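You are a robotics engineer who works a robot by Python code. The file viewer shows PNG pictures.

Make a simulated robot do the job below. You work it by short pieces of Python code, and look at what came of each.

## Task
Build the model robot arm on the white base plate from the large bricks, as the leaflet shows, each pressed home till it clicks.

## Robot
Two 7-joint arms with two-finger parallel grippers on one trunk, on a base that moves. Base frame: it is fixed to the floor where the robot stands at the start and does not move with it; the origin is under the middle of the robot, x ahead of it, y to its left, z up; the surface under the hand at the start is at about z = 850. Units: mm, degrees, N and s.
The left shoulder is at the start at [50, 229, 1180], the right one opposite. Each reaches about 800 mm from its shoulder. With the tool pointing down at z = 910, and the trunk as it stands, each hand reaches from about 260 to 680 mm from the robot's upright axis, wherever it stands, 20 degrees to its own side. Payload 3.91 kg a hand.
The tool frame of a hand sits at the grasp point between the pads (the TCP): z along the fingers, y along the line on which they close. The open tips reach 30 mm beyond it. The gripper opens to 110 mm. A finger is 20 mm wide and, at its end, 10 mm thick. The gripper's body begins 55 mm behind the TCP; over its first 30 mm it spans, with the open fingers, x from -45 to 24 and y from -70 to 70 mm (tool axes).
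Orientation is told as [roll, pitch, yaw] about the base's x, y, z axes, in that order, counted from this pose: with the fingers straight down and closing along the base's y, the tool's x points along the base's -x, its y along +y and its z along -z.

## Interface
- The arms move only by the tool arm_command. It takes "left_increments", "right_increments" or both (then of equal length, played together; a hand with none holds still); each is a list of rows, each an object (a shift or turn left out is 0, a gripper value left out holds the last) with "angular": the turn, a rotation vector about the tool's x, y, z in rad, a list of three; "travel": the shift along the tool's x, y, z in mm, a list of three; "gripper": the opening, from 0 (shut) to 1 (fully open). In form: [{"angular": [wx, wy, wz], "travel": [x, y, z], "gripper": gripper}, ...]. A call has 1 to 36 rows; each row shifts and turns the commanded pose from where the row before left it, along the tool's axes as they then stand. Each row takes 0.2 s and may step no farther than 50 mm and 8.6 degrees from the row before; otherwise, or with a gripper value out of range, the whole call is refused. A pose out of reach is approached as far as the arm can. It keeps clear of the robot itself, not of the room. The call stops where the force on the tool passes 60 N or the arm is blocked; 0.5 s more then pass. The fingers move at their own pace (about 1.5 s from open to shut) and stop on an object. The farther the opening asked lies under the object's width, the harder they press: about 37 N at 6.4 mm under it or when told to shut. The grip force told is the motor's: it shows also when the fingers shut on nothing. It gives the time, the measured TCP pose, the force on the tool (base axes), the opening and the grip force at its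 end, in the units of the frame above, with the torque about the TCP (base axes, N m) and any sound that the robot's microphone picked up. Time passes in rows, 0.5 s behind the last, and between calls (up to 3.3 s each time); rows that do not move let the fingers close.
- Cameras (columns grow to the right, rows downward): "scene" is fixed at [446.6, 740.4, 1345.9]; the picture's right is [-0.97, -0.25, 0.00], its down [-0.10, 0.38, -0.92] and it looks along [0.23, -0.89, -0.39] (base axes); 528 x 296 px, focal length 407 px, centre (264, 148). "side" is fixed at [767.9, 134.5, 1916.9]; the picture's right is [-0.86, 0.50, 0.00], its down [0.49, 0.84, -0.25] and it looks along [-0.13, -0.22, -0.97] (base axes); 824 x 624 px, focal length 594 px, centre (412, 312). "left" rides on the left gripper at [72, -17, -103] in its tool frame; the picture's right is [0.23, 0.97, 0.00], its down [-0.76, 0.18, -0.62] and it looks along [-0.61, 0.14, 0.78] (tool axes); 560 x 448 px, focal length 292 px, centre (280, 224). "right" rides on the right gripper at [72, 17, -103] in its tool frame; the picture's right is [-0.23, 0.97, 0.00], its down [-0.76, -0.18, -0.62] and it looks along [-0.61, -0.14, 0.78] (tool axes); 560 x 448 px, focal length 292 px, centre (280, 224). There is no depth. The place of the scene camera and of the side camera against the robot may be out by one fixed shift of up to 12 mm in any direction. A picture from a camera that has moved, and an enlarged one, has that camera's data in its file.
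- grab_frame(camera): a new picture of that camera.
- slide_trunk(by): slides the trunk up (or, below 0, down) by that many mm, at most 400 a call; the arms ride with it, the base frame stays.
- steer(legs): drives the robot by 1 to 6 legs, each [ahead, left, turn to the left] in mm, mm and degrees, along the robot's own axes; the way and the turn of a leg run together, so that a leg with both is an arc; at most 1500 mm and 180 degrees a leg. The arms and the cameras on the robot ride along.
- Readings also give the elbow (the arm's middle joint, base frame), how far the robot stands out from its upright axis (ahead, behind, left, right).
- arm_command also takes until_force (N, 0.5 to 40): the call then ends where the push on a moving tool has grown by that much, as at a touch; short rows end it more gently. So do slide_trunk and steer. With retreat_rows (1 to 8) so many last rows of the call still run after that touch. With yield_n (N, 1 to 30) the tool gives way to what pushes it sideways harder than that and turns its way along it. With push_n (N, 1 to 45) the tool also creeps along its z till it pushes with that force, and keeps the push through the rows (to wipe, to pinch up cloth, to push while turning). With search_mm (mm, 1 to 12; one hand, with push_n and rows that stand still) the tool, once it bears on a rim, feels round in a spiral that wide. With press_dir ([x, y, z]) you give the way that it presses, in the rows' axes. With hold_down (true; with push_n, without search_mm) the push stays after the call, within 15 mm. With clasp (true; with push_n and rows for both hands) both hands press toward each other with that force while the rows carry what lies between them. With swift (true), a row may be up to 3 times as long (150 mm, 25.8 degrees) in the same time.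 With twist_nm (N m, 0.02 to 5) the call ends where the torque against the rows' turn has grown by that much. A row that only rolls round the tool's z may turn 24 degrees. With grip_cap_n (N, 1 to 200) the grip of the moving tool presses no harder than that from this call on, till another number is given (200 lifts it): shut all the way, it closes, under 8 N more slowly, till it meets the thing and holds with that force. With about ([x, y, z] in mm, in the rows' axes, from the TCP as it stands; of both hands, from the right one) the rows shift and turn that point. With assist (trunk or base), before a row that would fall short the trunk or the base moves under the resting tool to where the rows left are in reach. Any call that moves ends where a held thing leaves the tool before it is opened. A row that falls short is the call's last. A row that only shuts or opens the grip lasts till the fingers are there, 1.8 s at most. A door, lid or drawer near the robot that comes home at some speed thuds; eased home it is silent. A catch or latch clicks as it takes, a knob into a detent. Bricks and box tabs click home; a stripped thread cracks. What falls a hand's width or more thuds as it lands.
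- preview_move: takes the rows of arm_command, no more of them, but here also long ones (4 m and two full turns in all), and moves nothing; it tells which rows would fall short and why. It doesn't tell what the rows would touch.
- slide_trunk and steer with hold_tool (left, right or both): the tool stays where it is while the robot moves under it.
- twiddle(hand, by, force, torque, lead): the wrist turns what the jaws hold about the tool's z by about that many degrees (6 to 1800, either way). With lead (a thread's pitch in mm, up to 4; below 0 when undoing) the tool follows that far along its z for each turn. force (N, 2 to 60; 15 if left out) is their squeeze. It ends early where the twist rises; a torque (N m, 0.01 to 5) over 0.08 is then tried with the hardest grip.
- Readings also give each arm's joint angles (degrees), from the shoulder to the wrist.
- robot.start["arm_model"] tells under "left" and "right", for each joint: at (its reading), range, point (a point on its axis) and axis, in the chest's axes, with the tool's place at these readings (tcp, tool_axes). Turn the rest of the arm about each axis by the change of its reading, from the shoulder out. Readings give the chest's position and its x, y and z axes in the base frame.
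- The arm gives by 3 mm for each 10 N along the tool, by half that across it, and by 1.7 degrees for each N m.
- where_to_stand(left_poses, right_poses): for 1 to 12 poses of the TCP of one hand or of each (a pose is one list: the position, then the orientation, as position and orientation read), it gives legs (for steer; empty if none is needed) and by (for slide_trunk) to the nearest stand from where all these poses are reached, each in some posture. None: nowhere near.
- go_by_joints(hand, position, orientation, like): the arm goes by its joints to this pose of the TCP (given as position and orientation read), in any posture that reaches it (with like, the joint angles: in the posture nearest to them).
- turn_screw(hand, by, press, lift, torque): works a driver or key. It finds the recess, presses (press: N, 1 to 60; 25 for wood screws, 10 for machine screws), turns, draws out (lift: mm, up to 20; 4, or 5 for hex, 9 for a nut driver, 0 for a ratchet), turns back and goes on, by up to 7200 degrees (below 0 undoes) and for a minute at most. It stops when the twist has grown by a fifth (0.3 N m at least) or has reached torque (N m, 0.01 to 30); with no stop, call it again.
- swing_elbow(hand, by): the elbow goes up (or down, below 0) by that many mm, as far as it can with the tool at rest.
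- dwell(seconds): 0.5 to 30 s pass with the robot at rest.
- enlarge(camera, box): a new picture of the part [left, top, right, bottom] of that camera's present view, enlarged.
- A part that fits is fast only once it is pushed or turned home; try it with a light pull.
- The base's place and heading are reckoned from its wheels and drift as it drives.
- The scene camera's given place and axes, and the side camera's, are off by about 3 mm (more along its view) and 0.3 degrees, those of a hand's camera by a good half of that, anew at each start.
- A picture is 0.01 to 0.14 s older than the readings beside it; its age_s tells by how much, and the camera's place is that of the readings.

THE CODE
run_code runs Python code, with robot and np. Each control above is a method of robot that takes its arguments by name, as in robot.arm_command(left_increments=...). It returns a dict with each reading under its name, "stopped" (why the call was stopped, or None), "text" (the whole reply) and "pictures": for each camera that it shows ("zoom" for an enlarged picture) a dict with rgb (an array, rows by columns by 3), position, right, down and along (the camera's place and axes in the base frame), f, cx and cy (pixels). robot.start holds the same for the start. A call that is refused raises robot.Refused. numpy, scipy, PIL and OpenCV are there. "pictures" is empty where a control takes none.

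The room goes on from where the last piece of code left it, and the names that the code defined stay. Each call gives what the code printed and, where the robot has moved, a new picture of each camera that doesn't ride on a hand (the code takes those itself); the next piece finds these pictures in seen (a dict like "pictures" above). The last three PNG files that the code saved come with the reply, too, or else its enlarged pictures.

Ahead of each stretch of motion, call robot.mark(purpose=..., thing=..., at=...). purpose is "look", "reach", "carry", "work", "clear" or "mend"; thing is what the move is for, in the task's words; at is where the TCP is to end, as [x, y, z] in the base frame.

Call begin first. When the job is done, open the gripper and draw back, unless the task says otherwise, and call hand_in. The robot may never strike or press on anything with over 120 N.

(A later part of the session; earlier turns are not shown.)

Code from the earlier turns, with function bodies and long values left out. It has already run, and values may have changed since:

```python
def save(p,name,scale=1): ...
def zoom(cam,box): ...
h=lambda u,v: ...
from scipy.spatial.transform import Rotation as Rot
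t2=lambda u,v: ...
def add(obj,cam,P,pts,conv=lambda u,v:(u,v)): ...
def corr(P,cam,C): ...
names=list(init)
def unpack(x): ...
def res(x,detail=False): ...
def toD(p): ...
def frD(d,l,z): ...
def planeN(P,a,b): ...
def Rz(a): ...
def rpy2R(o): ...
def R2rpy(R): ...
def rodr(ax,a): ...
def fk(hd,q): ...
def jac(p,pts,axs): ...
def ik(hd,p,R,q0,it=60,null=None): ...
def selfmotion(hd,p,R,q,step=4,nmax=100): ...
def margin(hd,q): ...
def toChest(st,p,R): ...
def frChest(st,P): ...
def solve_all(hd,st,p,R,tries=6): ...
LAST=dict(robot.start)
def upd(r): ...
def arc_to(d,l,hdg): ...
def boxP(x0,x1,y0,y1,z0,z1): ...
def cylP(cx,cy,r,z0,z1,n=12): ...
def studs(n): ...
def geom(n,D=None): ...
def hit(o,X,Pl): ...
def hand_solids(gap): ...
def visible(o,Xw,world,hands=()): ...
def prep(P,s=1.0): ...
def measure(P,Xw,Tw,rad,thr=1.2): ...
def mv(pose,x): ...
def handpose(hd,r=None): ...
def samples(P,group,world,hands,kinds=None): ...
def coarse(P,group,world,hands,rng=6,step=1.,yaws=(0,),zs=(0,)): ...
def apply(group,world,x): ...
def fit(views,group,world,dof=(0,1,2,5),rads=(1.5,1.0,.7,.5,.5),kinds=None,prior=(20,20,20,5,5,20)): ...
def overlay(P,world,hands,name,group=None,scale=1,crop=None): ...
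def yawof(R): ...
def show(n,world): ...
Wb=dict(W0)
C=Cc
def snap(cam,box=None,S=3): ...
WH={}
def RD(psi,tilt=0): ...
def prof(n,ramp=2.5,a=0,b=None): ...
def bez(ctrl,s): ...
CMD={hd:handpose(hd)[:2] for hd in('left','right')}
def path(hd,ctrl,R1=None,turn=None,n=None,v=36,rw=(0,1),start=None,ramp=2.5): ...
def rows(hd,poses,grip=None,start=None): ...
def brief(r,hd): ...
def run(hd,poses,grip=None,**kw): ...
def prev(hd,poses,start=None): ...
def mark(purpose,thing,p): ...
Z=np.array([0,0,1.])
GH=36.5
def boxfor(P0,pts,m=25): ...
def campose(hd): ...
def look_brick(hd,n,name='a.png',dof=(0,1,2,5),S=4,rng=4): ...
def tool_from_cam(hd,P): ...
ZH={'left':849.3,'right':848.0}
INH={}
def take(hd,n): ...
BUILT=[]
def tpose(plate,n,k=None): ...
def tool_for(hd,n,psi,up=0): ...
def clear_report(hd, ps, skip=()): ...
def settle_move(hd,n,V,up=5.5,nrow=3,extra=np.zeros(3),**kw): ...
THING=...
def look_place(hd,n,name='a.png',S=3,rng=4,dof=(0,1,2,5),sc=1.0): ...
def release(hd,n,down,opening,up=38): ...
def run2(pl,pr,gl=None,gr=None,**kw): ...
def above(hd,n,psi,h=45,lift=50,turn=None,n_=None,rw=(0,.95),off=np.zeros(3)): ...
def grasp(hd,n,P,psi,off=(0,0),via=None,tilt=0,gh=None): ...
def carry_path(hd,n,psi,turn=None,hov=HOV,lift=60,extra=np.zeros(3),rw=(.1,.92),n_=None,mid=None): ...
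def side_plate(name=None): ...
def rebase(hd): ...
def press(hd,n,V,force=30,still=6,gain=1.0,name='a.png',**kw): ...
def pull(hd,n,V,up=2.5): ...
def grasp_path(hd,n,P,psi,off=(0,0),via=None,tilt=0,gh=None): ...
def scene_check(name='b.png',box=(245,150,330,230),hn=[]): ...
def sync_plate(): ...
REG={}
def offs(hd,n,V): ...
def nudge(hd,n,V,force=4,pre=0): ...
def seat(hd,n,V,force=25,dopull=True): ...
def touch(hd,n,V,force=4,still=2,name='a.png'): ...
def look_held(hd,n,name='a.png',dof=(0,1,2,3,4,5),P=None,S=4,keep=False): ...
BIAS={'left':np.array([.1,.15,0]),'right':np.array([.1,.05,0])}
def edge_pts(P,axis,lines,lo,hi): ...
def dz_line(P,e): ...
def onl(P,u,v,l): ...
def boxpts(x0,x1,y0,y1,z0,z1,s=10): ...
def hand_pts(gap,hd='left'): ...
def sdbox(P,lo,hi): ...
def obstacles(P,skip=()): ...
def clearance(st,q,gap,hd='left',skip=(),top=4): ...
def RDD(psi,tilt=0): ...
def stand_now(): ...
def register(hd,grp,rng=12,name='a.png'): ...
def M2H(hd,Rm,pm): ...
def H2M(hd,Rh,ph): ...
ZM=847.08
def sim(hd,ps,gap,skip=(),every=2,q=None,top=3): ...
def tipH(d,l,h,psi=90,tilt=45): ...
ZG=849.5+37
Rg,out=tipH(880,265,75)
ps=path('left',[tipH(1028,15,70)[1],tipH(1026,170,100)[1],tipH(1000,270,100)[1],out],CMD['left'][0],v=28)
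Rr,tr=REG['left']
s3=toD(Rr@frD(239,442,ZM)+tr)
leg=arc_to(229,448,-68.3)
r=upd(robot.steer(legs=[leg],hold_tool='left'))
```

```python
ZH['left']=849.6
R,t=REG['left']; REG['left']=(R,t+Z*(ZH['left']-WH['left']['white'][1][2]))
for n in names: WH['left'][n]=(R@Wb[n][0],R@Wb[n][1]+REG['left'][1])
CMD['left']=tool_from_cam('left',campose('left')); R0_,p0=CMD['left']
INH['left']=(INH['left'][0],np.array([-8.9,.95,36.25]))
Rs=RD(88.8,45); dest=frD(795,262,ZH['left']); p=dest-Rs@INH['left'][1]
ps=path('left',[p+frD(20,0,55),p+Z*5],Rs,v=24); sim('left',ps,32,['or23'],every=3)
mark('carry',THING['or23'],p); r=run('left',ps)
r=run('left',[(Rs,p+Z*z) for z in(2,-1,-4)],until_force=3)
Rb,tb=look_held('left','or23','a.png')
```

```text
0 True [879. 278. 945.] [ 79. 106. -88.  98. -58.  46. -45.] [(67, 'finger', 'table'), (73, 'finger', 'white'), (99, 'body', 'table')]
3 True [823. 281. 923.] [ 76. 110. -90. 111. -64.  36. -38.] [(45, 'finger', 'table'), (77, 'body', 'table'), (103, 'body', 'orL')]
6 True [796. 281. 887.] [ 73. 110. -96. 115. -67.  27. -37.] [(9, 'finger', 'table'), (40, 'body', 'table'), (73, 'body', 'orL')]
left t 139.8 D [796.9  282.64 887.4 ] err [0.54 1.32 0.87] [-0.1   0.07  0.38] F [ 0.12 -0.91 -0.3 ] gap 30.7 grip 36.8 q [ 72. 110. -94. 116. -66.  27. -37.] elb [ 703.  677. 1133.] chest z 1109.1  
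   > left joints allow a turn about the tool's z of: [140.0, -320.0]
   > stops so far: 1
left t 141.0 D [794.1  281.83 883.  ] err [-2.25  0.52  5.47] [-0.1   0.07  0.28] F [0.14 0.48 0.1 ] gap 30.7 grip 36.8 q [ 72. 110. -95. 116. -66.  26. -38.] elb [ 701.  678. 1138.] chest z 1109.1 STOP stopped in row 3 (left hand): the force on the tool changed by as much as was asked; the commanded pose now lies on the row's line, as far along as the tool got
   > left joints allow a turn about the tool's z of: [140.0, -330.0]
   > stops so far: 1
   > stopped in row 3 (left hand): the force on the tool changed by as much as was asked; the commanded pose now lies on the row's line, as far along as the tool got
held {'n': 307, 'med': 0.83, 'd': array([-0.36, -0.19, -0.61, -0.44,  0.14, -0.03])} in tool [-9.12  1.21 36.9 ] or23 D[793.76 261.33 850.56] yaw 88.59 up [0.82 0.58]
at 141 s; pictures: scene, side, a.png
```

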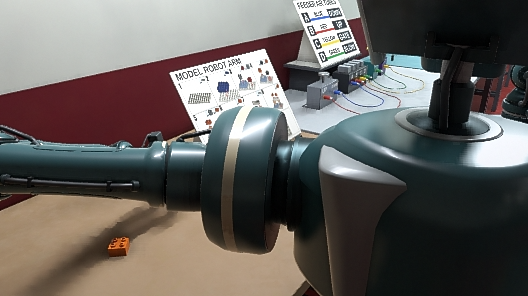

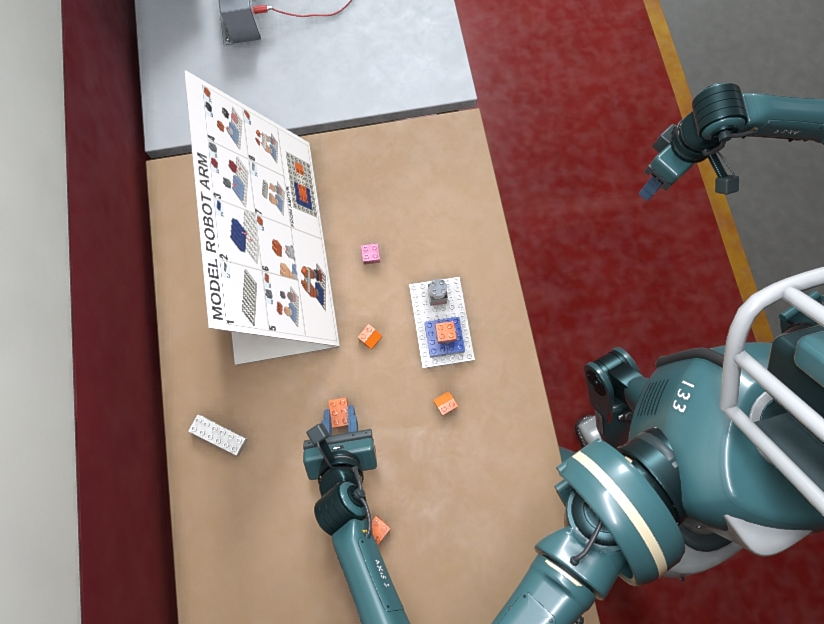

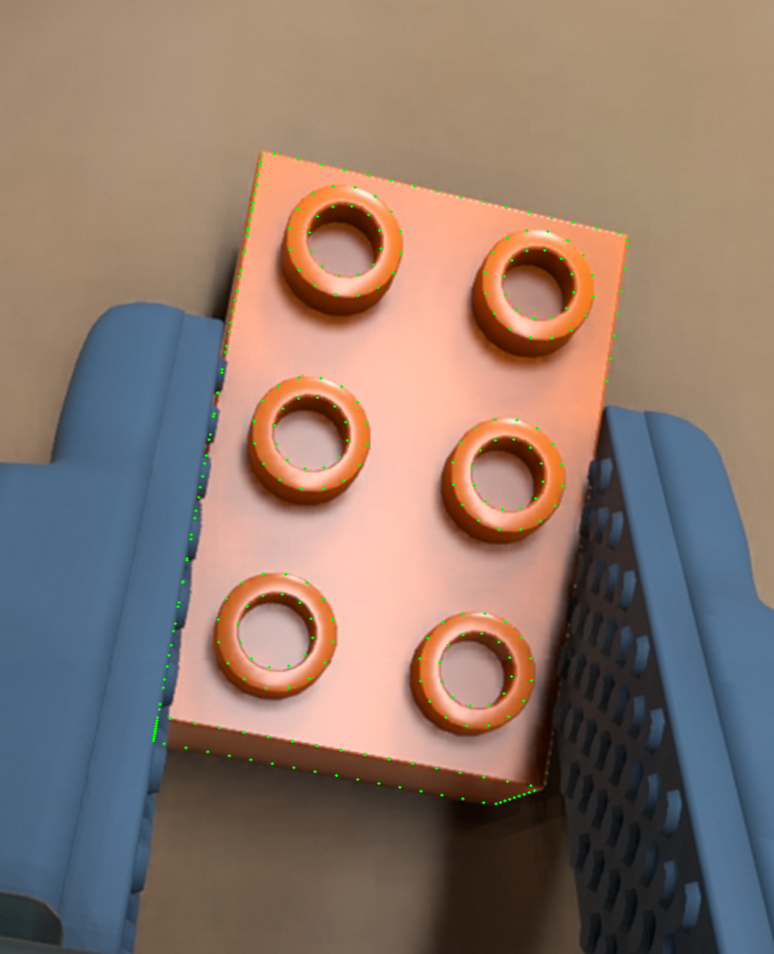

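```python
Rt,pt=tool_from_cam('left',campose('left')); CMD['left']=(Rt,pt)
tb=pt+Rt@np.array([-8.9,.95,36.25]); Rb=Rz(yawof(Rb)); WH['left']['or23']=(Rb,tb); print(show('or23',WH['left']))
Rg=RD(yawof(Rb)+20.05); g=tb+Z*37.2+Rb[:,0]*7-Rg[:,1]*0.9
piv=path('left',[(pt+g)/2+Z*9,g],Rg,n=8)
ps=[CMD['left']]+piv+[piv[-1]]*2
sim('left',ps,48,['or23'],every=2)
mark('reach',THING['or23'],g); r=run('left',ps,grip={0:48,len(ps)-1:0})
INH['left']=(Rg.T@Rb,Rg.T@(tb-g)); look_held('left','or23','a.png')
```

```text
or23 D[794.03 261.63 851.17] yaw 88.59 up [0. 0.]
0 True [795. 281. 883.] [ 72. 110. -95. 115. -66.  26. -38.] [(5, 'finger', 'table'), (37, 'body', 'table'), (70, 'body', 'orL')]
2 True [795. 279. 886.] [ 66. 107. -85. 115. -78.  37. -23.] [(6, 'finger', 'table'), (52, 'body', 'table'), (89, 'body', 'orL')]
4 True [795. 276. 890.] [ 64. 101. -76. 113. -85.  55. -12.] [(8, 'finger', 'table'), (72, 'body', 'table'), (83, 'cam', 'board')]
6 True [795. 271. 890.] [ 65.  93. -71. 109. -90.  74.  -7.] [(9, 'finger', 'table'), (53, 'cam', 'board'), (86, 'body', 'table')]
8 True [795. 269. 888.] [ 66.  86. -70. 105. -93.  86.  -5.] [(9, 'finger', 'table'), (34, 'cam', 'board'), (94, 'body', 'table')]
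10 True [795. 269. 888.] [ 66.  86. -70. 105. -93.  86.  -5.] [(9, 'finger', 'table'), (34, 'cam', 'board'), (94, 'body', 'table')]
left t 144.4 D [792.7 271.1 888.7] err [-2.41  2.5   0.33] [-0.01 -0.3  -0.04] F [0.01 0.85 0.2 ] gap 30.5 grip 36.9 q [ 65.  86. -69. 106. -93.  86.  -4.] elb [ 758.  568. 1099.] chest z 1109.1  
   > left joints allow a turn about the tool's z of: [160.0, -170.0]
   > stops so far: 1
held {'n': 312, 'med': 0.6, 'd': array([ 0.12,  0.7 , -1.71, -0.01,  0.41,  0.18])} in tool [ 7.88  0.97 38.91] or23 D[792.47 261.1  848.98] yaw 88.69 up [0.15 0.08]
at 144 s; pictures: scene, side, a.png
```

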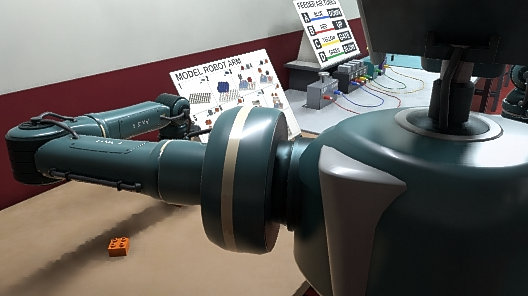

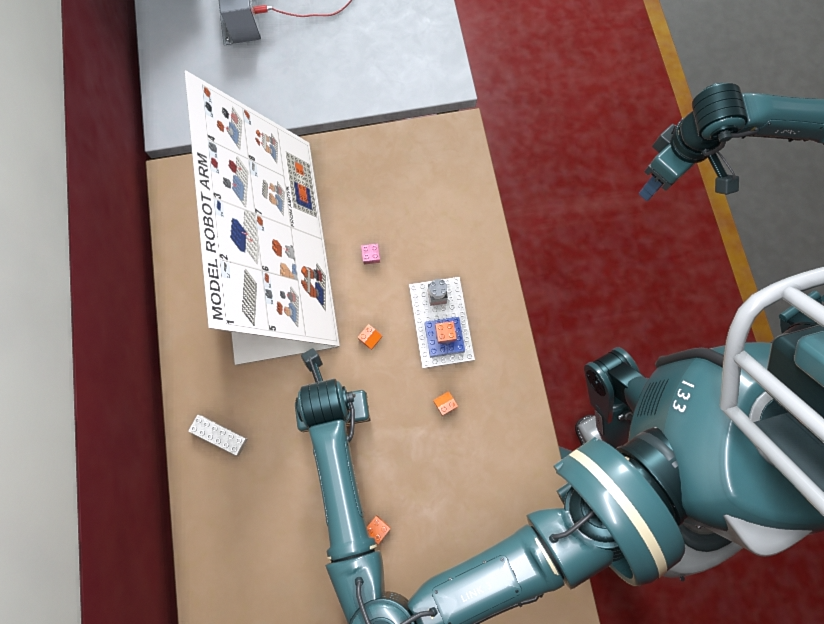

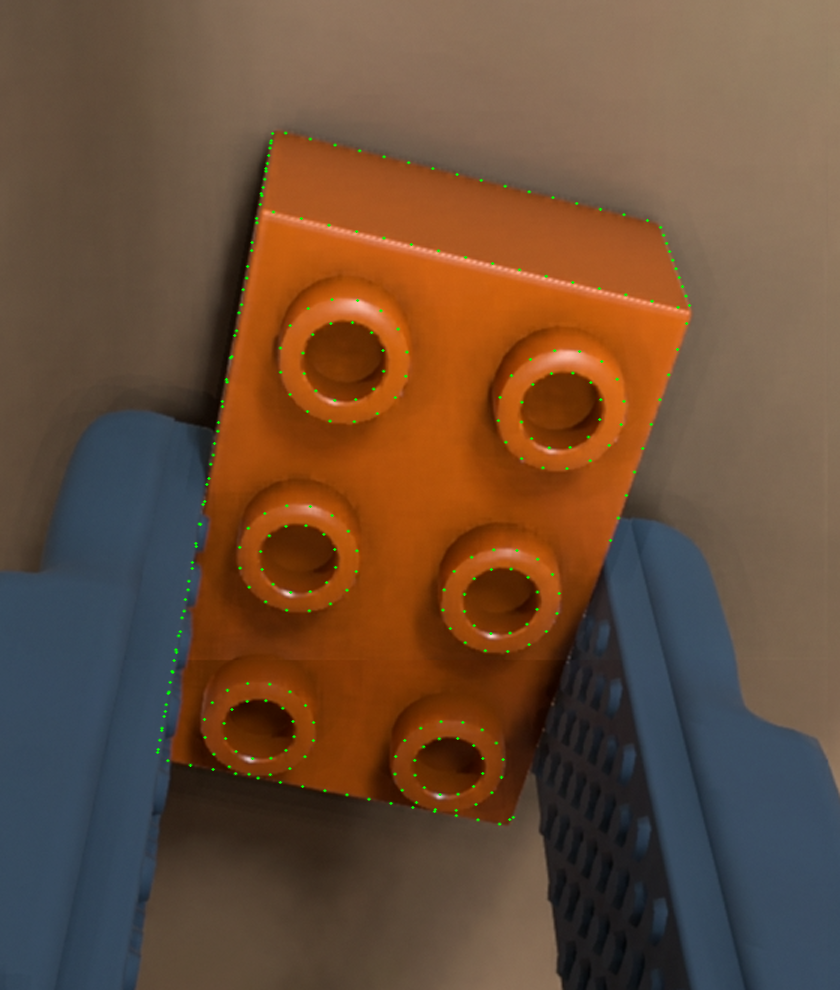

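```python
sync_plate(); rebase('left')
ps=carry_path('left','or23',88,hov=12,lift=22); clear_report('left',ps,['or23']); sim('left',ps,32,['or23'],every=3)
mark('carry',THING['or23'],ps[-1][1]); r=run('left',ps)
V=look_place('left','or23',rng=5,dof=range(6))
```

```text
side {'n': 2697, 'med': 0.52, 'd': array([-0.57, -0.24,  0.  ,  0.  ,  0.  , -0.12])} plate D[584.83 137.64 847.08] yaw 88.87 up [0. 0.]
plate shift [0.14 0.86 0.  ] -0.12
rows 10 lowest clearance (10, 'orR', 9) max step 34 0.1
0 True [793. 269. 898.] [ 66.  86. -69. 106. -92.  88.  -4.] [(19, 'finger', 'table'), (37, 'cam', 'board'), (98, 'body', 'board')]
3 True [736. 240. 965.] [ 73.  80. -63. 112. -89. 101.   8.] [(85, 'finger', 'table'), (89, 'body', 'board'), (94, 'finger', 'model')]
6 True [647. 194. 983.] [ 77.  65. -63. 117. -88. 107.  27.] [(35, 'finger', 'model'), (94, 'finger', 'slope1'), (99, 'finger', 'slope2')]
9 True [588. 164. 964.] [ 77.  54. -66. 117. -91. 106.  37.] [(16, 'finger', 'model'), (85, 'finger', 'table'), (101, 'body', 'model')]
left t 146.8 D [588.4  165.56 963.4 ] err [ 0.5   1.6  -1.02] [-0.17 -0.12  0.24] F [ 0.67 -0.08  0.5 ] gap 30.5 grip 37.1 q [ 81.  56. -70. 118. -89. 104.  37.] elb [ 758.  401. 1083.] chest z 1107.0  
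   > left joints allow a turn about the tool's z of: [200.0, -130.0]
   > stops so far: 1
held as before; refit differs [ 0.22  0.03 -0.15]
work 4.6 {'n': 963, 'med': 0.47, 'd': array([-0.05,  0.47, -0.3 , -0.18,  0.1 ,  0.  ])} plate D[584.56 133.26 849.3 ] yaw 87.98 up [0.04 0.2 ] moved [-1.49  1.03 -0.3 ]
>> held minus target (plate axes) [ 0.02 -2.25 11.4 ] yaw 0.2 | settled minus aim [ 0.7   1.31 -1.01]
at 147 s; pictures: scene, side, a.png
```

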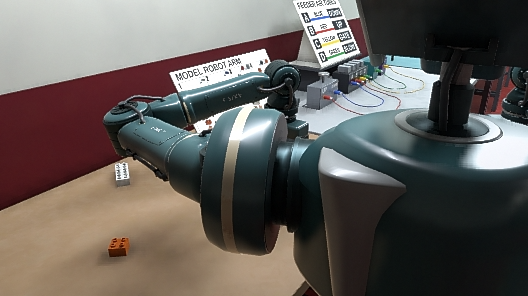

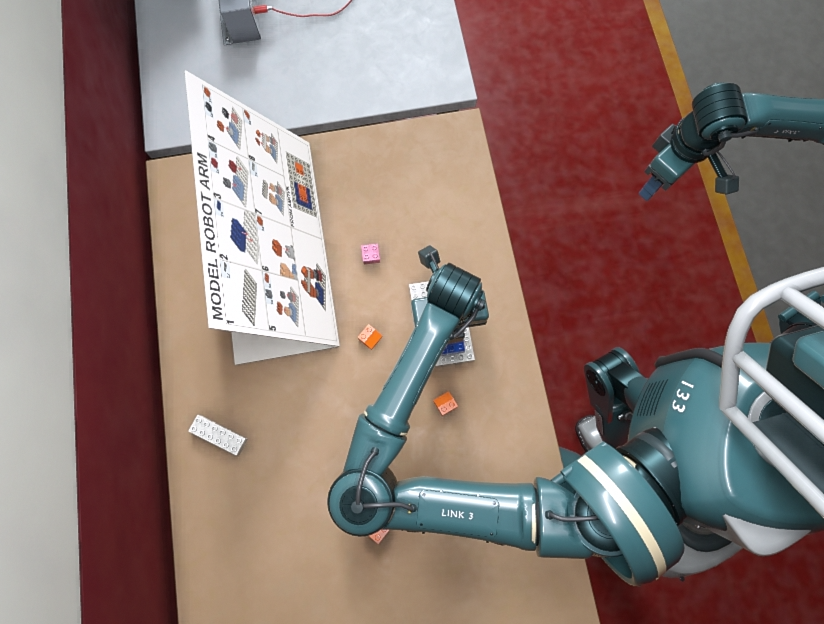

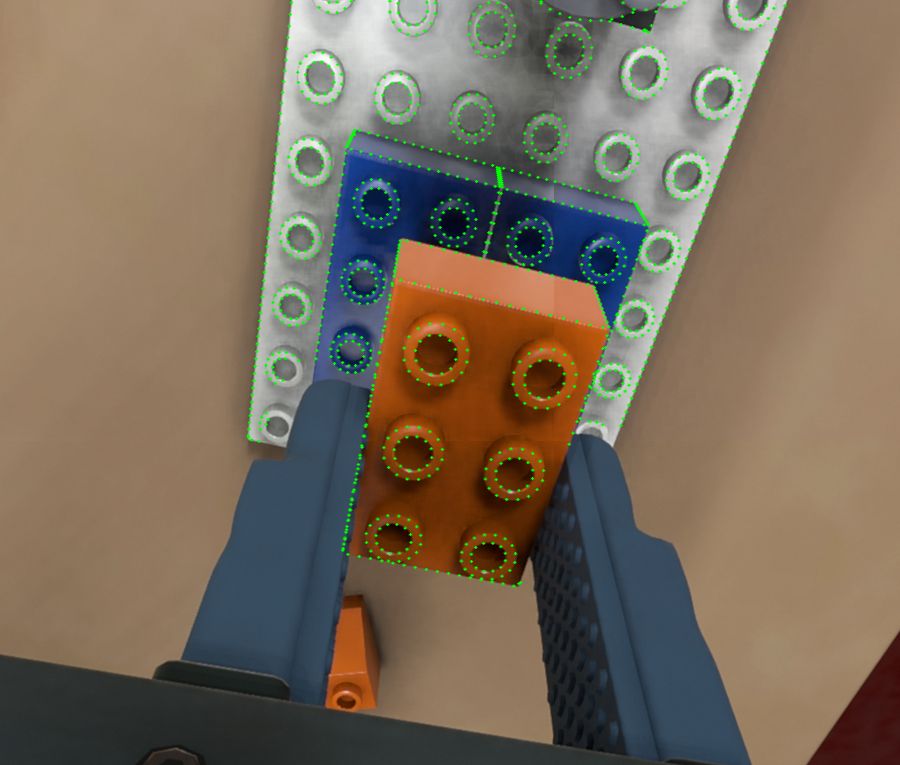

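```python
def look_place(hd,n,name='a.png',S=3,rng=4,dof=range(6),sc=1.0):
    P=snap(hd,(130,20,430,275),S); Rt,pt=tool_from_cam(hd,P); held=look_held(hd,n,None,P=P)
    pl=WH[hd]['plate']; pl=(Rz(yawof(pl[0])),pl[1]); ww={'plate':pl,**{b:tpose(pl,b) for b in BUILT}}; grp=list(ww); ww[n]=held
    hn=[(Rt,pt,LAST[hd+'_finger_gap']+1.5)]
    c=coarse(P,grp,ww,hn,rng,1,yaws=(-1,0,1)); f=fit([(P,hn)],grp,ww,dof=dof,prior=(20,20,20,.3,.3,20)); print('work',round(c[0],1),f['n'],f['med'],show('plate',ww),'moved',toD(ww['plate'][1]-pl[1]))
    WH[hd]['plate']=ww['plate']; R,t=tpose(ww['plate'],n)
    print('>> held minus target (plate axes)',ww['plate'][0].T@(held[1]-t),'yaw',round((yawof(held[0])-yawof(R)+45)%90-45,2),'tilt',np.degrees((ww['plate'][0].T@held[0][:,2])[:2]))
    if name: overlay(P,ww,hn,name,scale=sc)
    return P,ww,(Rt,pt)
def brief(r,hd):
    R,p,gp=handpose(hd,r); e=p-CMD[hd][1]; er=np.degrees(Rot.from_matrix(R@CMD[hd][0].T).as_rotvec())
    print(hd,'t',r['t'],'D',toD(p),'err',toD(e),toD(er),'F',toD(r[hd+'_contact_force']),'gap',gp,'q',np.round(r[hd+'_joint angles']),'elb',np.round(toD(r[hd+'_elbow'])),r['stopped'] or '')
    known=('t:','left_','right_','trunk travel','robot x','stands out','chest ','left joints','right joints','stops so')
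    for ln in r['text'].split('\n'):
        if not ln.startswith(known): print('   >',ln)
BIAS['left']=np.array([0.,0.1,0])
r,V=seat('left','or23',V,force=24)
```

```text
left t 147.9 D [586.24 164.77 955.7 ] err [ 0.68  0.8  -4.32] [-0.17 -0.21 -0.06] F [-0.38  0.18  4.9 ] gap 30.5 q [ 80.  56. -71. 118. -90. 103.  37.] elb [ 757.  405. 1082.] 
held as before; refit differs [ 0.27  0.01 -0.23]
work 4.5 994 0.53 plate D[584.86 133.09 848.9 ] yaw 87.67 up [-0.05  0.22] moved [ 0.3  -0.17 -0.39]
>> held minus target (plate axes) [-0.01 -0.    3.6 ] yaw -0.01 tilt [-0.03  0.04]
left t 149.3 D [586.88 165.64 951.7 ] err [ 0.12  0.45 -1.45] [-0.27 -0.21 -0.06] F [ 1.74  2.23 24.4 ] gap 30.5 q [ 80.  56. -71. 118. -91. 102.  37.] elb [ 755.  406. 1076.] 
   > heard: click
moment [0.26, -0.09, 0.01]
held as before; refit differs [ 0.26  0.   -0.24]
work 4.6 982 0.53 plate D[585.63 132.98 850.33] yaw 87.74 up [-0.09  0.11] moved [ 0.78 -0.11  1.43]
>> held minus target (plate axes) [-0.05  0.04  0.3 ] yaw -0.01 tilt [0.07 0.14]
left t 150.6 D [587.04 164.32 956.1 ] err [-0.28 -0.59  0.22] [-0.07 -0.12 -0.06] F [-0.35  0.09 -1.4 ] gap 30.5 q [ 80.  56. -71. 118. -90. 103.  37.] elb [ 753.  400. 1082.] 
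held as before; refit differs [ 0.24  0.01 -0.23]
work 4.7 982 0.53 plate D[585.64 133.81 851.2 ] yaw 87.67 up [0.01 0.13] moved [0.01 0.83 0.87]
>> held minus target (plate axes) [-0.14 -0.02  0.33] yaw -0.02 tilt [-0.07  0.05]
plate rose 0.9
at 151 s; pictures: scene, side, a.png
```

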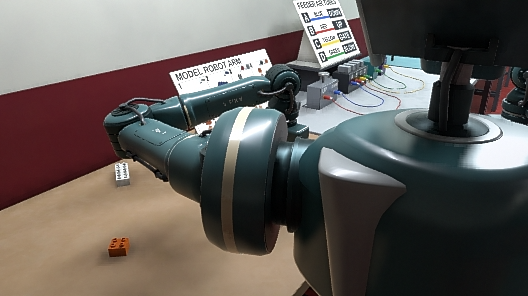

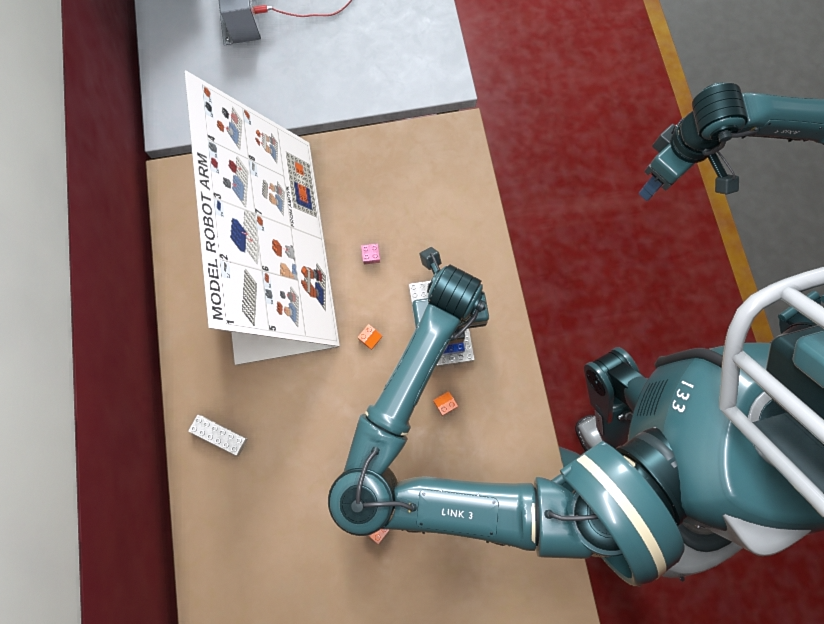

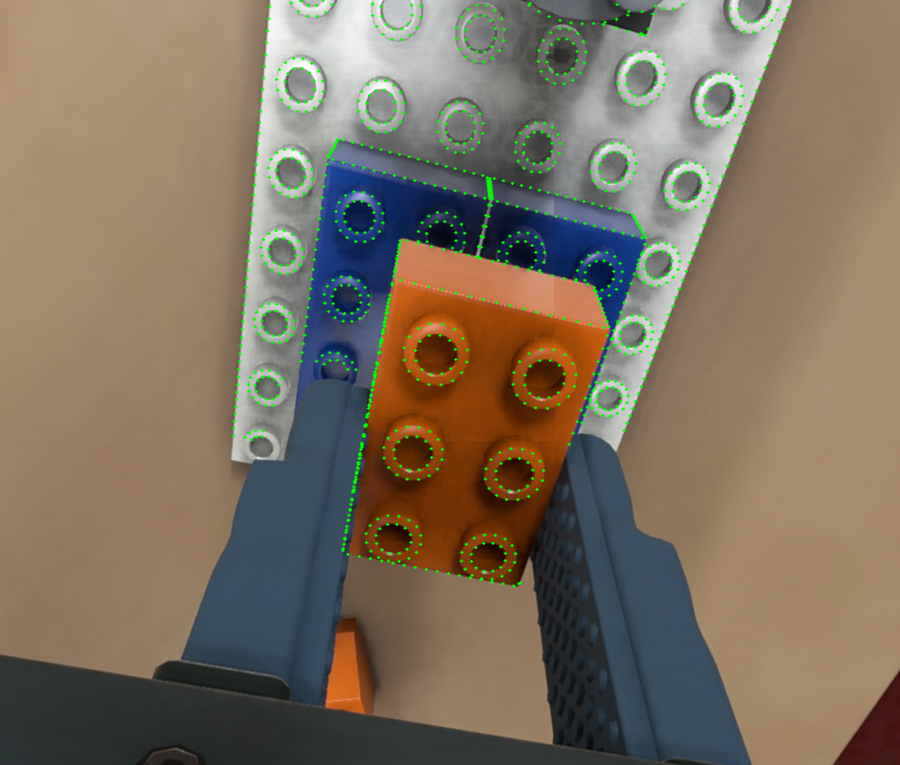

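```python
r=release('left','or23',1.6,54,up=34)
rebase('left'); R,t=WH['left']['orL']; psi=yawof(R)+20.05; p=np.array([t[0],t[1],ZH['left']+GH+45]); p0=CMD['left'][1]
pl=path('left',[p0+frD(70,50,10),p+frD(0,-70,55),p],RD(psi),rw=(0,.95)); sim('left',pl,54,['orL']); prev('left',pl)
```

```text
left t 153.3 D [588.37 165.65 985.5 ] err [ 1.04  0.75 -2.78] [-0.06 -0.02 -0.06] F [-0.21  0.56 -0.6 ] gap 54.3 q [ 88.  55. -73. 116. -85. 104.  37.] elb [ 757.  403. 1102.] 
0 True [596. 169. 986.] [ 87.  57. -73. 117. -85. 104.  38.] [(19, 'finger', 'model'), (104, 'body', 'model'), (106, 'finger', 'table')]
2 True [637. 211. 989.] [ 87.  68. -71. 121. -83. 104.  38.] [(21, 'finger', 'model'), (95, 'finger', 'slope2'), (106, 'body', 'model')]
4 True [676. 264. 987.] [ 86.  82. -70. 125. -82. 103.  36.] [(54, 'finger', 'model'), (84, 'finger', 'slope2'), (106, 'body', 'model')]
6 True [710. 319. 981.] [ 85.  95. -71. 127. -81. 101.  32.] [(94, 'finger', 'slope2'), (101, 'finger', 'table'), (111, 'finger', 'model')]
8 True [738. 376. 969.] [ 84. 108. -73. 128. -82.  97.  27.] [(90, 'finger', 'table'), (123, 'finger', 'slope2'), (160, 'body', 'model')]
10 True [759. 434. 950.] [ 83. 120. -78. 127. -84.  93.  22.] [(70, 'finger', 'table'), (155, 'body', 'table'), (162, 'finger', 'slope2')]
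12 True [764. 465. 931.] [ 83. 126. -83. 127. -86.  89.  19.] [(51, 'finger', 'table'), (136, 'body', 'table'), (162, 'flange', 'table')]
preview 13 every row is in reach
at 153 s; pictures: scene, side
```

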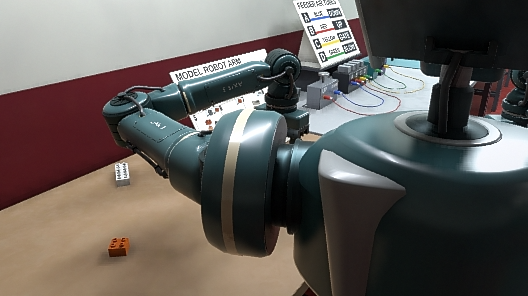

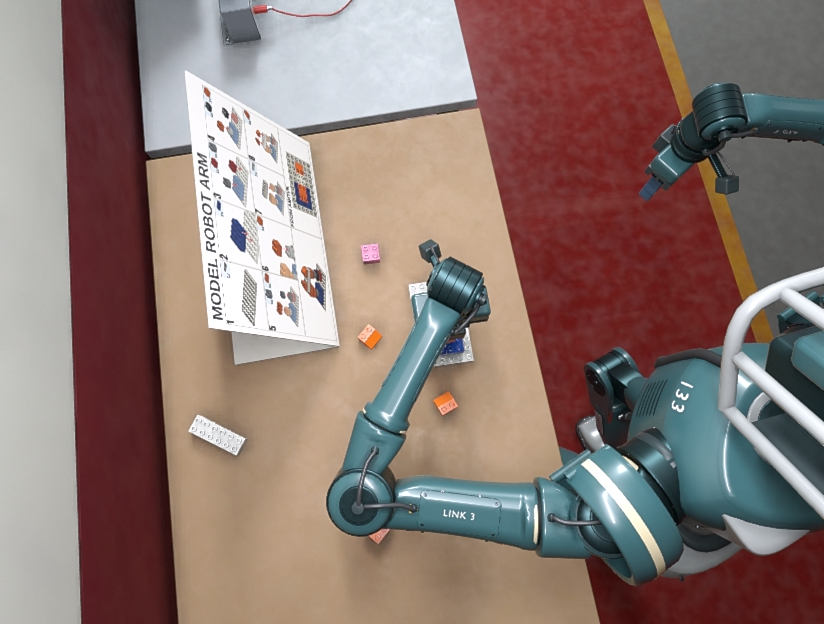

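```python
mark('reach',THING['orL'],pl[-1][1]); r=run('left',pl)
P=look_brick('left','orL',rng=6)
pl,gl=grasp_path('left','orL',P,130); pl=pl[:-2]
mark('reach',THING['orL'],pl[-1][1]); r=run('left',pl,gl)
look_held('left','orL','b.png')
def side_plate(name=None):
    P=corr(snap('side',(395,260,490,380),5),'side',C); pl=Wb['plate']; ww={'plate':pl,**{b:tpose(pl,b) for b in BUILT}}; grp=list(ww)
    coarse(P,grp,ww,[],7,1,yaws=(-2,-1,0,1,2)); f=fit([(P,[])],grp,ww,dof=(0,1,5)); print('side',f['n'],f['med'],show('plate',ww)); 
    if name: overlay(P,ww,[],name,scale=2)
    d=ww['plate'][1]-pl[1]; dy=yawof(ww['plate'][0])-yawof(pl[0]); Wb['plate']=ww['plate']; return d,dy
side_plate('c.png'); sync_plate(); rebase('left')
Rt,p=tool_for('left','orL',88,12); p0=CMD['left'][1]
ps=path('left',[p0+Z*90,frD(700,220,1030),p+frD(35,15,70),p],Rt,rw=(.1,.9)); sim('left',ps,32,['orL'],every=1)
```

```text
left t 156.4 D [764.45 467.52 933.1 ] err [0.34 2.66 2.  ] [-0.42  0.04 -0.12] F [ 0.65 -0.61 -0.6 ] gap 54.3 q [ 82. 127. -82. 127. -85.  88.  18.] elb [ 637.  742. 1133.] 
5.0 {'n': 243, 'med': 0.54, 'd': array([ 0.34,  0.15, -0.25,  0.  ,  0.  , -0.1 ])} orL D[765.31 465.46 849.35] yaw 129.67 up [0. 0.] moved [ 1.2   0.6  -0.25]
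left t 158.4 D [762.   465.77 885.8 ] err [-1.84  2.76  0.42] [-0.33  0.24  0.  ] F [-0.28 -0.1  -0.4 ] gap 30.4 q [ 83. 126. -94. 127. -92.  80.  20.] elb [ 640.  735. 1126.] 
held {'n': 225, 'med': 0.53, 'd': array([ 0.84, -0.57,  1.27,  0.09, -0.6 , -0.11])} in tool [ 1.42  0.69 35.93] orL D[762.7  464.45 848.98] yaw 129.87 up [-0.34 -0.19]
side 2705 0.52 plate D[586.34 138.14 847.08] yaw 88.59 up [0. 0.]
side 2710 0.53 plate D[586.34 138.14 847.08] yaw 88.59 up [0. 0.]
plate shift [-0.  0.  0.] -0.0
0 True [762. 465. 895.] [ 83. 126. -92. 128. -91.  82.  20.] [(16, 'finger', 'table'), (101, 'body', 'table'), (127, 'flange', 'table')]
1 True [759. 452. 919.] [ 84. 124. -87. 129. -88.  86.  23.] [(40, 'finger', 'table'), (125, 'body', 'table'), (151, 'flange', 'table')]
2 True [752. 428. 942.] [ 84. 119. -82. 129. -86.  91.  25.] [(62, 'finger', 'table'), (147, 'body', 'table'), (160, 'finger', 'slope2')]
3 True [743. 400. 959.] [ 85. 114. -78. 129. -84.  94.  27.] [(79, 'finger', 'table'), (143, 'finger', 'slope2'), (164, 'body', 'slope2')]
4 True [734. 370. 972.] [ 85. 107. -75. 128. -82.  97.  29.] [(93, 'finger', 'table'), (128, 'finger', 'slope2'), (156, 'body', 'model')]
5 True [723. 339. 983.] [ 86. 100. -73. 127. -81. 100.  32.] [(104, 'finger', 'table'), (116, 'finger', 'slope2'), (140, 'body', 'model')]
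6 True [712. 309. 992.] [ 86.  93. -71. 125. -81. 102.  33.] [(110, 'finger', 'slope2'), (113, 'finger', 'table'), (117, 'finger', 'model')]
7 True [ 700.  278. 1000.] [ 87.  86. -70. 122. -81. 104.  35.] [(89, 'finger', 'model'), (106, 'finger', 'slope2'), (120, 'finger', 'table')]
8 True [ 688.  247. 1005.] [ 87.  78. -70. 119. -81. 105.  35.] [(65, 'finger', 'model'), (109, 'finger', 'slope2'), (123, 'body', 'model')]
9 True [ 674.  216. 1009.] [ 88.  72. -70. 116. -82. 106.  35.] [(50, 'finger', 'model'), (118, 'finger', 'slope2'), (119, 'finger', 'slope1')]
10 True [ 659.  185. 1010.] [ 88.  65. -71. 112. -83. 106.  34.] [(44, 'finger', 'model'), (113, 'finger', 'slope1'), (128, 'body', 'model')]
11 True [ 643.  155. 1008.] [ 88.  59. -72. 108. -85. 106.  33.] [(41, 'finger', 'model'), (109, 'finger', 'slope1'), (126, 'body', 'model')]
12 True [ 626.  127. 1002.] [ 88.  53. -73. 104. -87. 106.  31.] [(35, 'finger', 'model'), (109, 'finger', 'slope1'), (120, 'body', 'model')]
13 True [607. 102. 989.] [ 87.  47. -74. 101. -89. 104.  29.] [(21, 'finger', 'model'), (106, 'body', 'model'), (109, 'finger', 'table')]
14 True [592.  89. 970.] [ 86.  44. -75. 100. -90. 102.  31.] [(3, 'finger', 'model'), (88, 'body', 'model'), (90, 'finger', 'table')]
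15 True [587.  86. 961.] [ 85.  44. -76. 100. -91. 101.  31.] [(-6, 'finger', 'model'), (79, 'body', 'model'), (82, 'finger', 'table')]
at 158 s; pictures: scene, side, a.png, b.png, c.png
```

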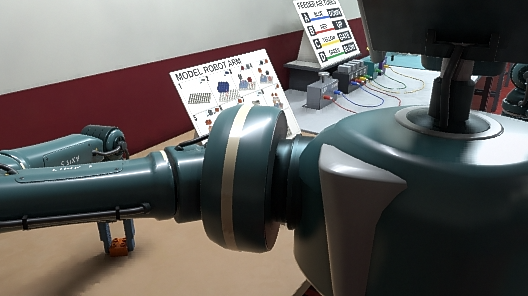

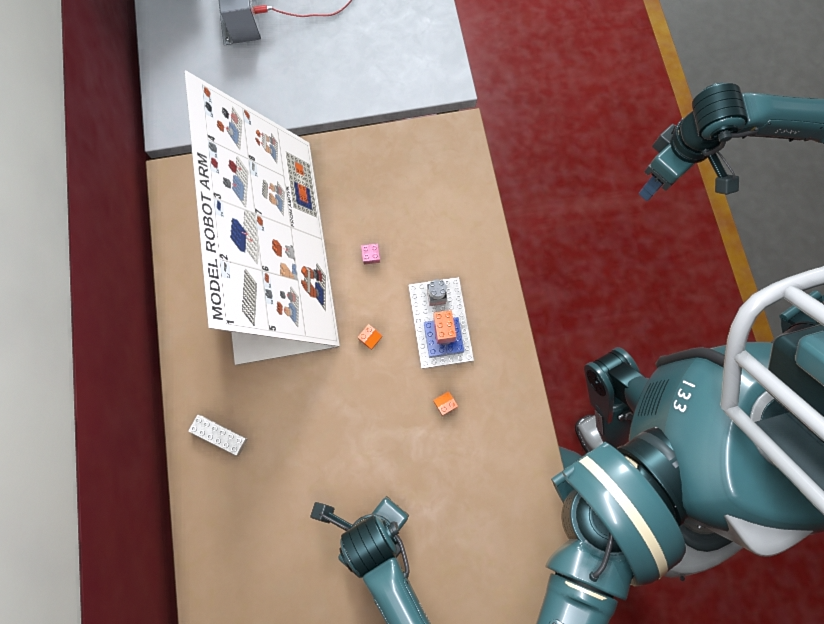

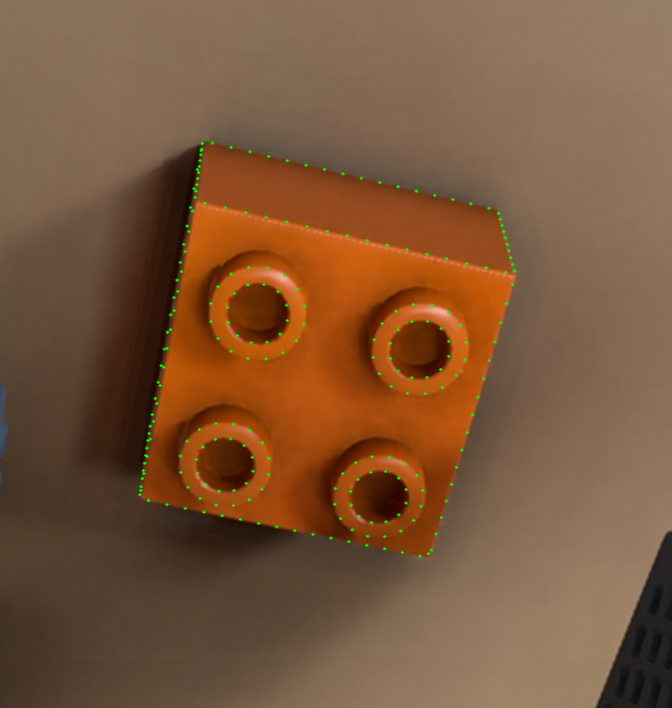

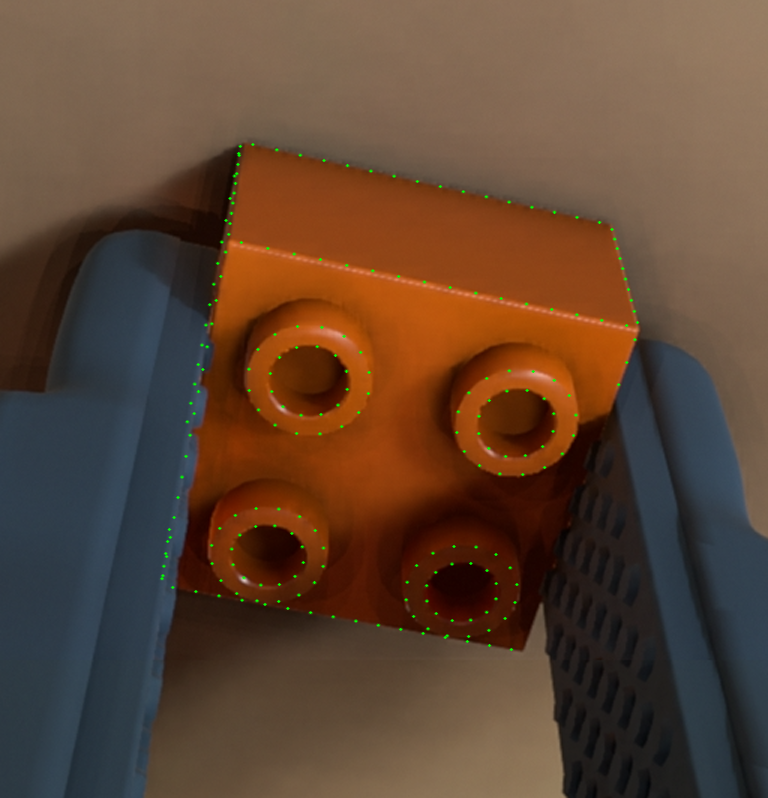

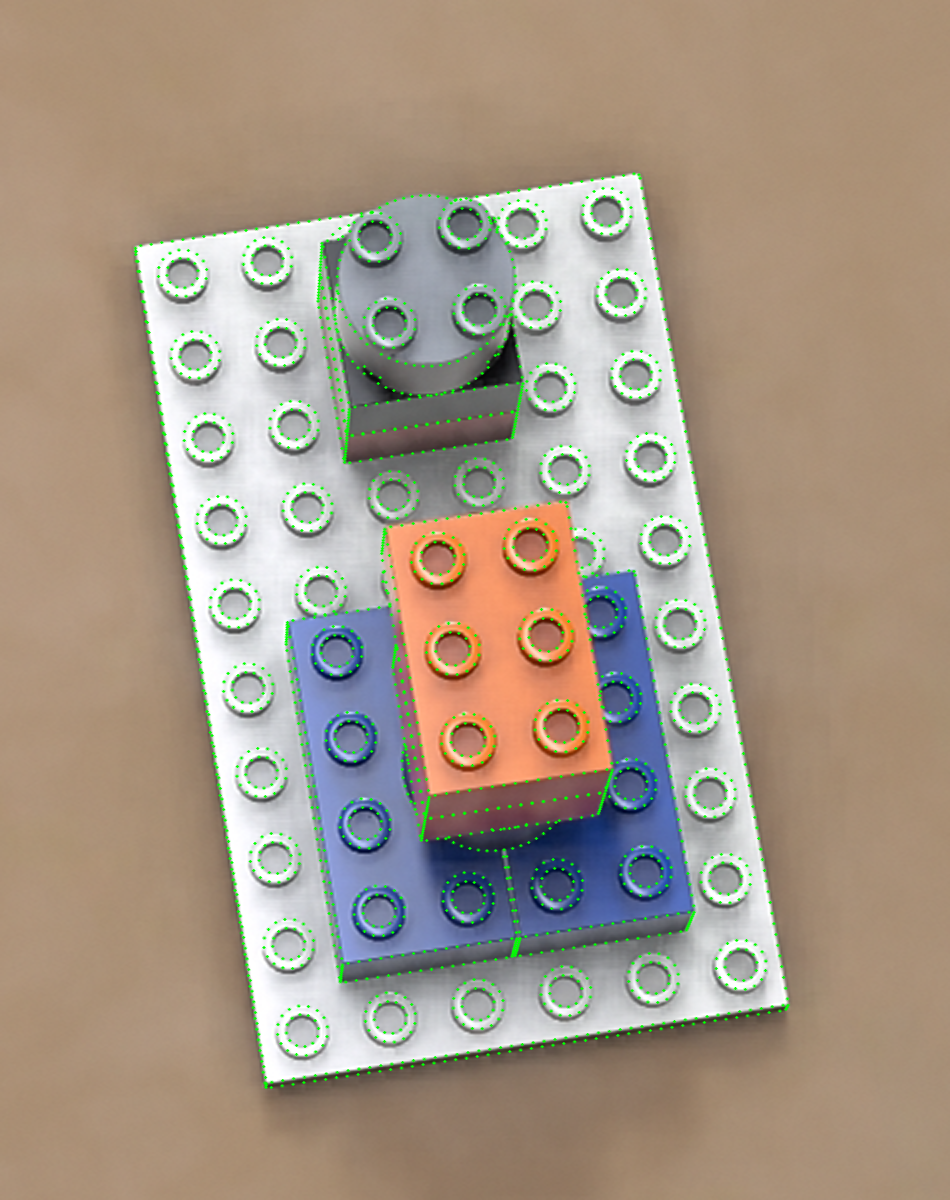

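```python
mark('carry',THING['orL'],ps[-1][1]); r=run('left',ps)
V=look_place('left','orL',rng=5)
```

```text
left t 162.1 D [586.47  85.98 965.4 ] err [-0.29 -0.07  4.  ] [-0.04 -0.2   0.03] F [-0.45  0.37 -0.5 ] gap 30.4 q [ 88.  44. -78.  99. -89. 100.  31.] elb [ 732.  346. 1102.] 
held as before; refit differs [ 0.06  0.26 -0.09]
work 5.7 1007 0.49 plate D[586.41 133.22 849.25] yaw 87.64 up [0.08 0.15] moved [-1.15  0.51 -0.35]
>> held minus target (plate axes) [-1.47 -1.48 15.81] yaw 0.07 tilt [-0.25  0.18]
at 162 s; pictures: scene, side, a.png
```

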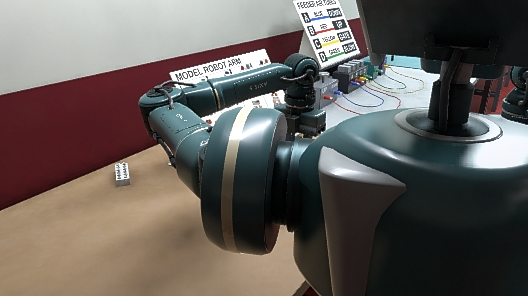

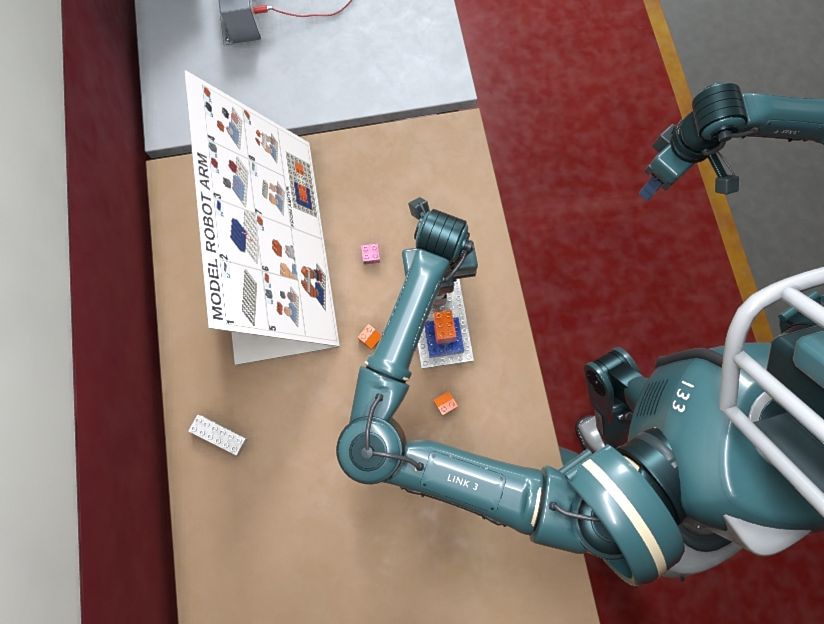

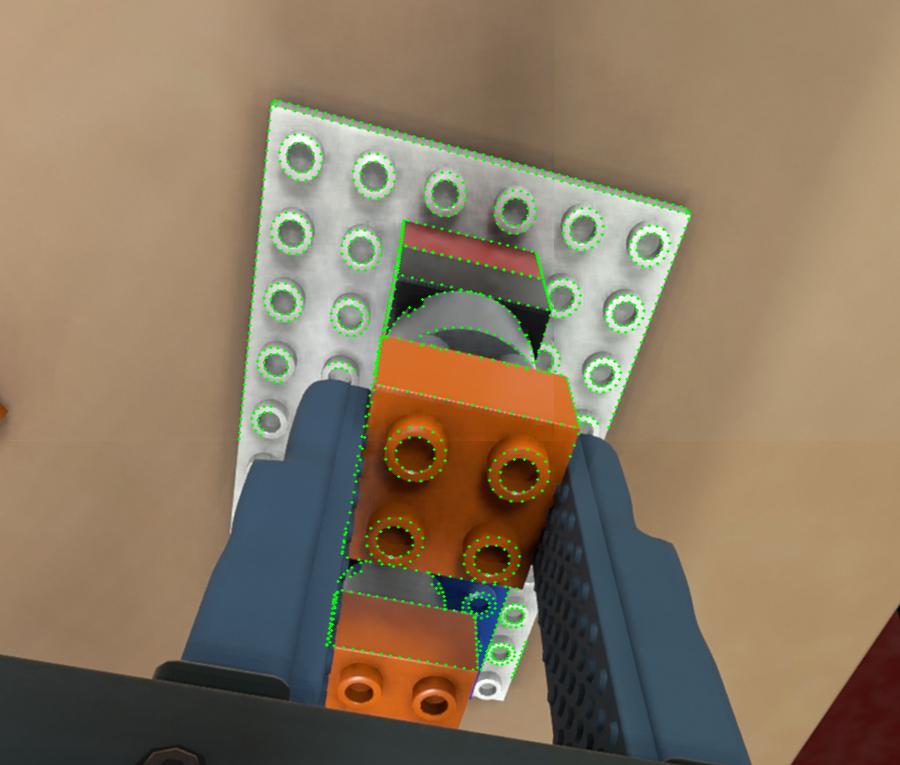

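```python
look_held('left','orL',None,S=5); V=look_place('left','orL',rng=2,name=None)
r,V=seat('left','orL',V,force=24)
```

```text
held {'n': 230, 'med': 0.48, 'd': array([-0.26,  0.03,  0.09,  0.29,  0.69,  0.45])} in tool [ 1.49  0.95 35.85] orL D[585.71  83.88 929.15] yaw 88.17 up [ 0.64 -0.13]
held as before; refit differs [-0.01  0.02 -0.  ]
work 5.8 1023 0.48 plate D[586.42 133.23 849.25] yaw 87.64 up [0.08 0.15] moved [0. 0. 0.]
>> held minus target (plate axes) [-1.55 -1.23 15.89] yaw 0.53 tilt [-0.25 -0.57]
left t 163.1 D [585.04  87.26 952.7 ] err [-0.45 -0.33  0.19] [-0.14 -0.19  0.16] F [0.98 1.1  6.1 ] gap 30.4 q [ 86.  44. -79. 100. -91.  99.  31.] elb [ 733.  344. 1097.] 
held as before; refit differs [ 0.02  0.02 -0.09]
work 4.3 994 0.55 plate D[585.77 133.58 848.64] yaw 87.55 up [0.1  0.21] moved [-0.65  0.36 -0.62]
>> held minus target (plate axes) [-0.28  0.15  3.63] yaw 0.17 tilt [-0.13 -0.55]
left t 164.6 D [585.09  86.54 949.7 ] err [ 0.1  -0.47  0.1 ] [-0.25 -0.39  0.26] F [ 2.53  2.41 24.1 ] gap 30.4 q [ 86.  44. -79. 100. -91.  98.  31.] elb [ 733.  346. 1095.] 
   > heard: click
moment [0.18, -0.19, 0.07]
held as before; refit differs [-0.04  0.01 -0.07]
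work 4.9 1005 0.52 plate D[586.57 132.33 849.61] yaw 87.50 up [-0.05  0.04] moved [ 0.8  -1.25  0.97]
>> held minus target (plate axes) [-0.21  0.15  0.33] yaw 0.23 tilt [ 0.02 -0.32]
left t 165.5 D [584.73  86.94 949.8 ] err [-0.61  1.32 -2.39] [-0.14 -0.29 -0.04] F [ 0.62 -0.84  0.4 ] gap 30.4 q [ 86.  44. -79. 100. -91.  98.  31.] elb [ 735.  344. 1094.] 
held as before; refit differs [-0.05  0.01 -0.09]
work 4.8 998 0.54 plate D[586.37 132.99 849.12] yaw 87.41 up [0.09 0.02] moved [-0.2   0.66 -0.48]
>> held minus target (plate axes) [-0.3   0.08  0.38] yaw 0.21 tilt [-0.13 -0.38]
plate rose -0.5
at 166 s; pictures: scene, side, a.png
```

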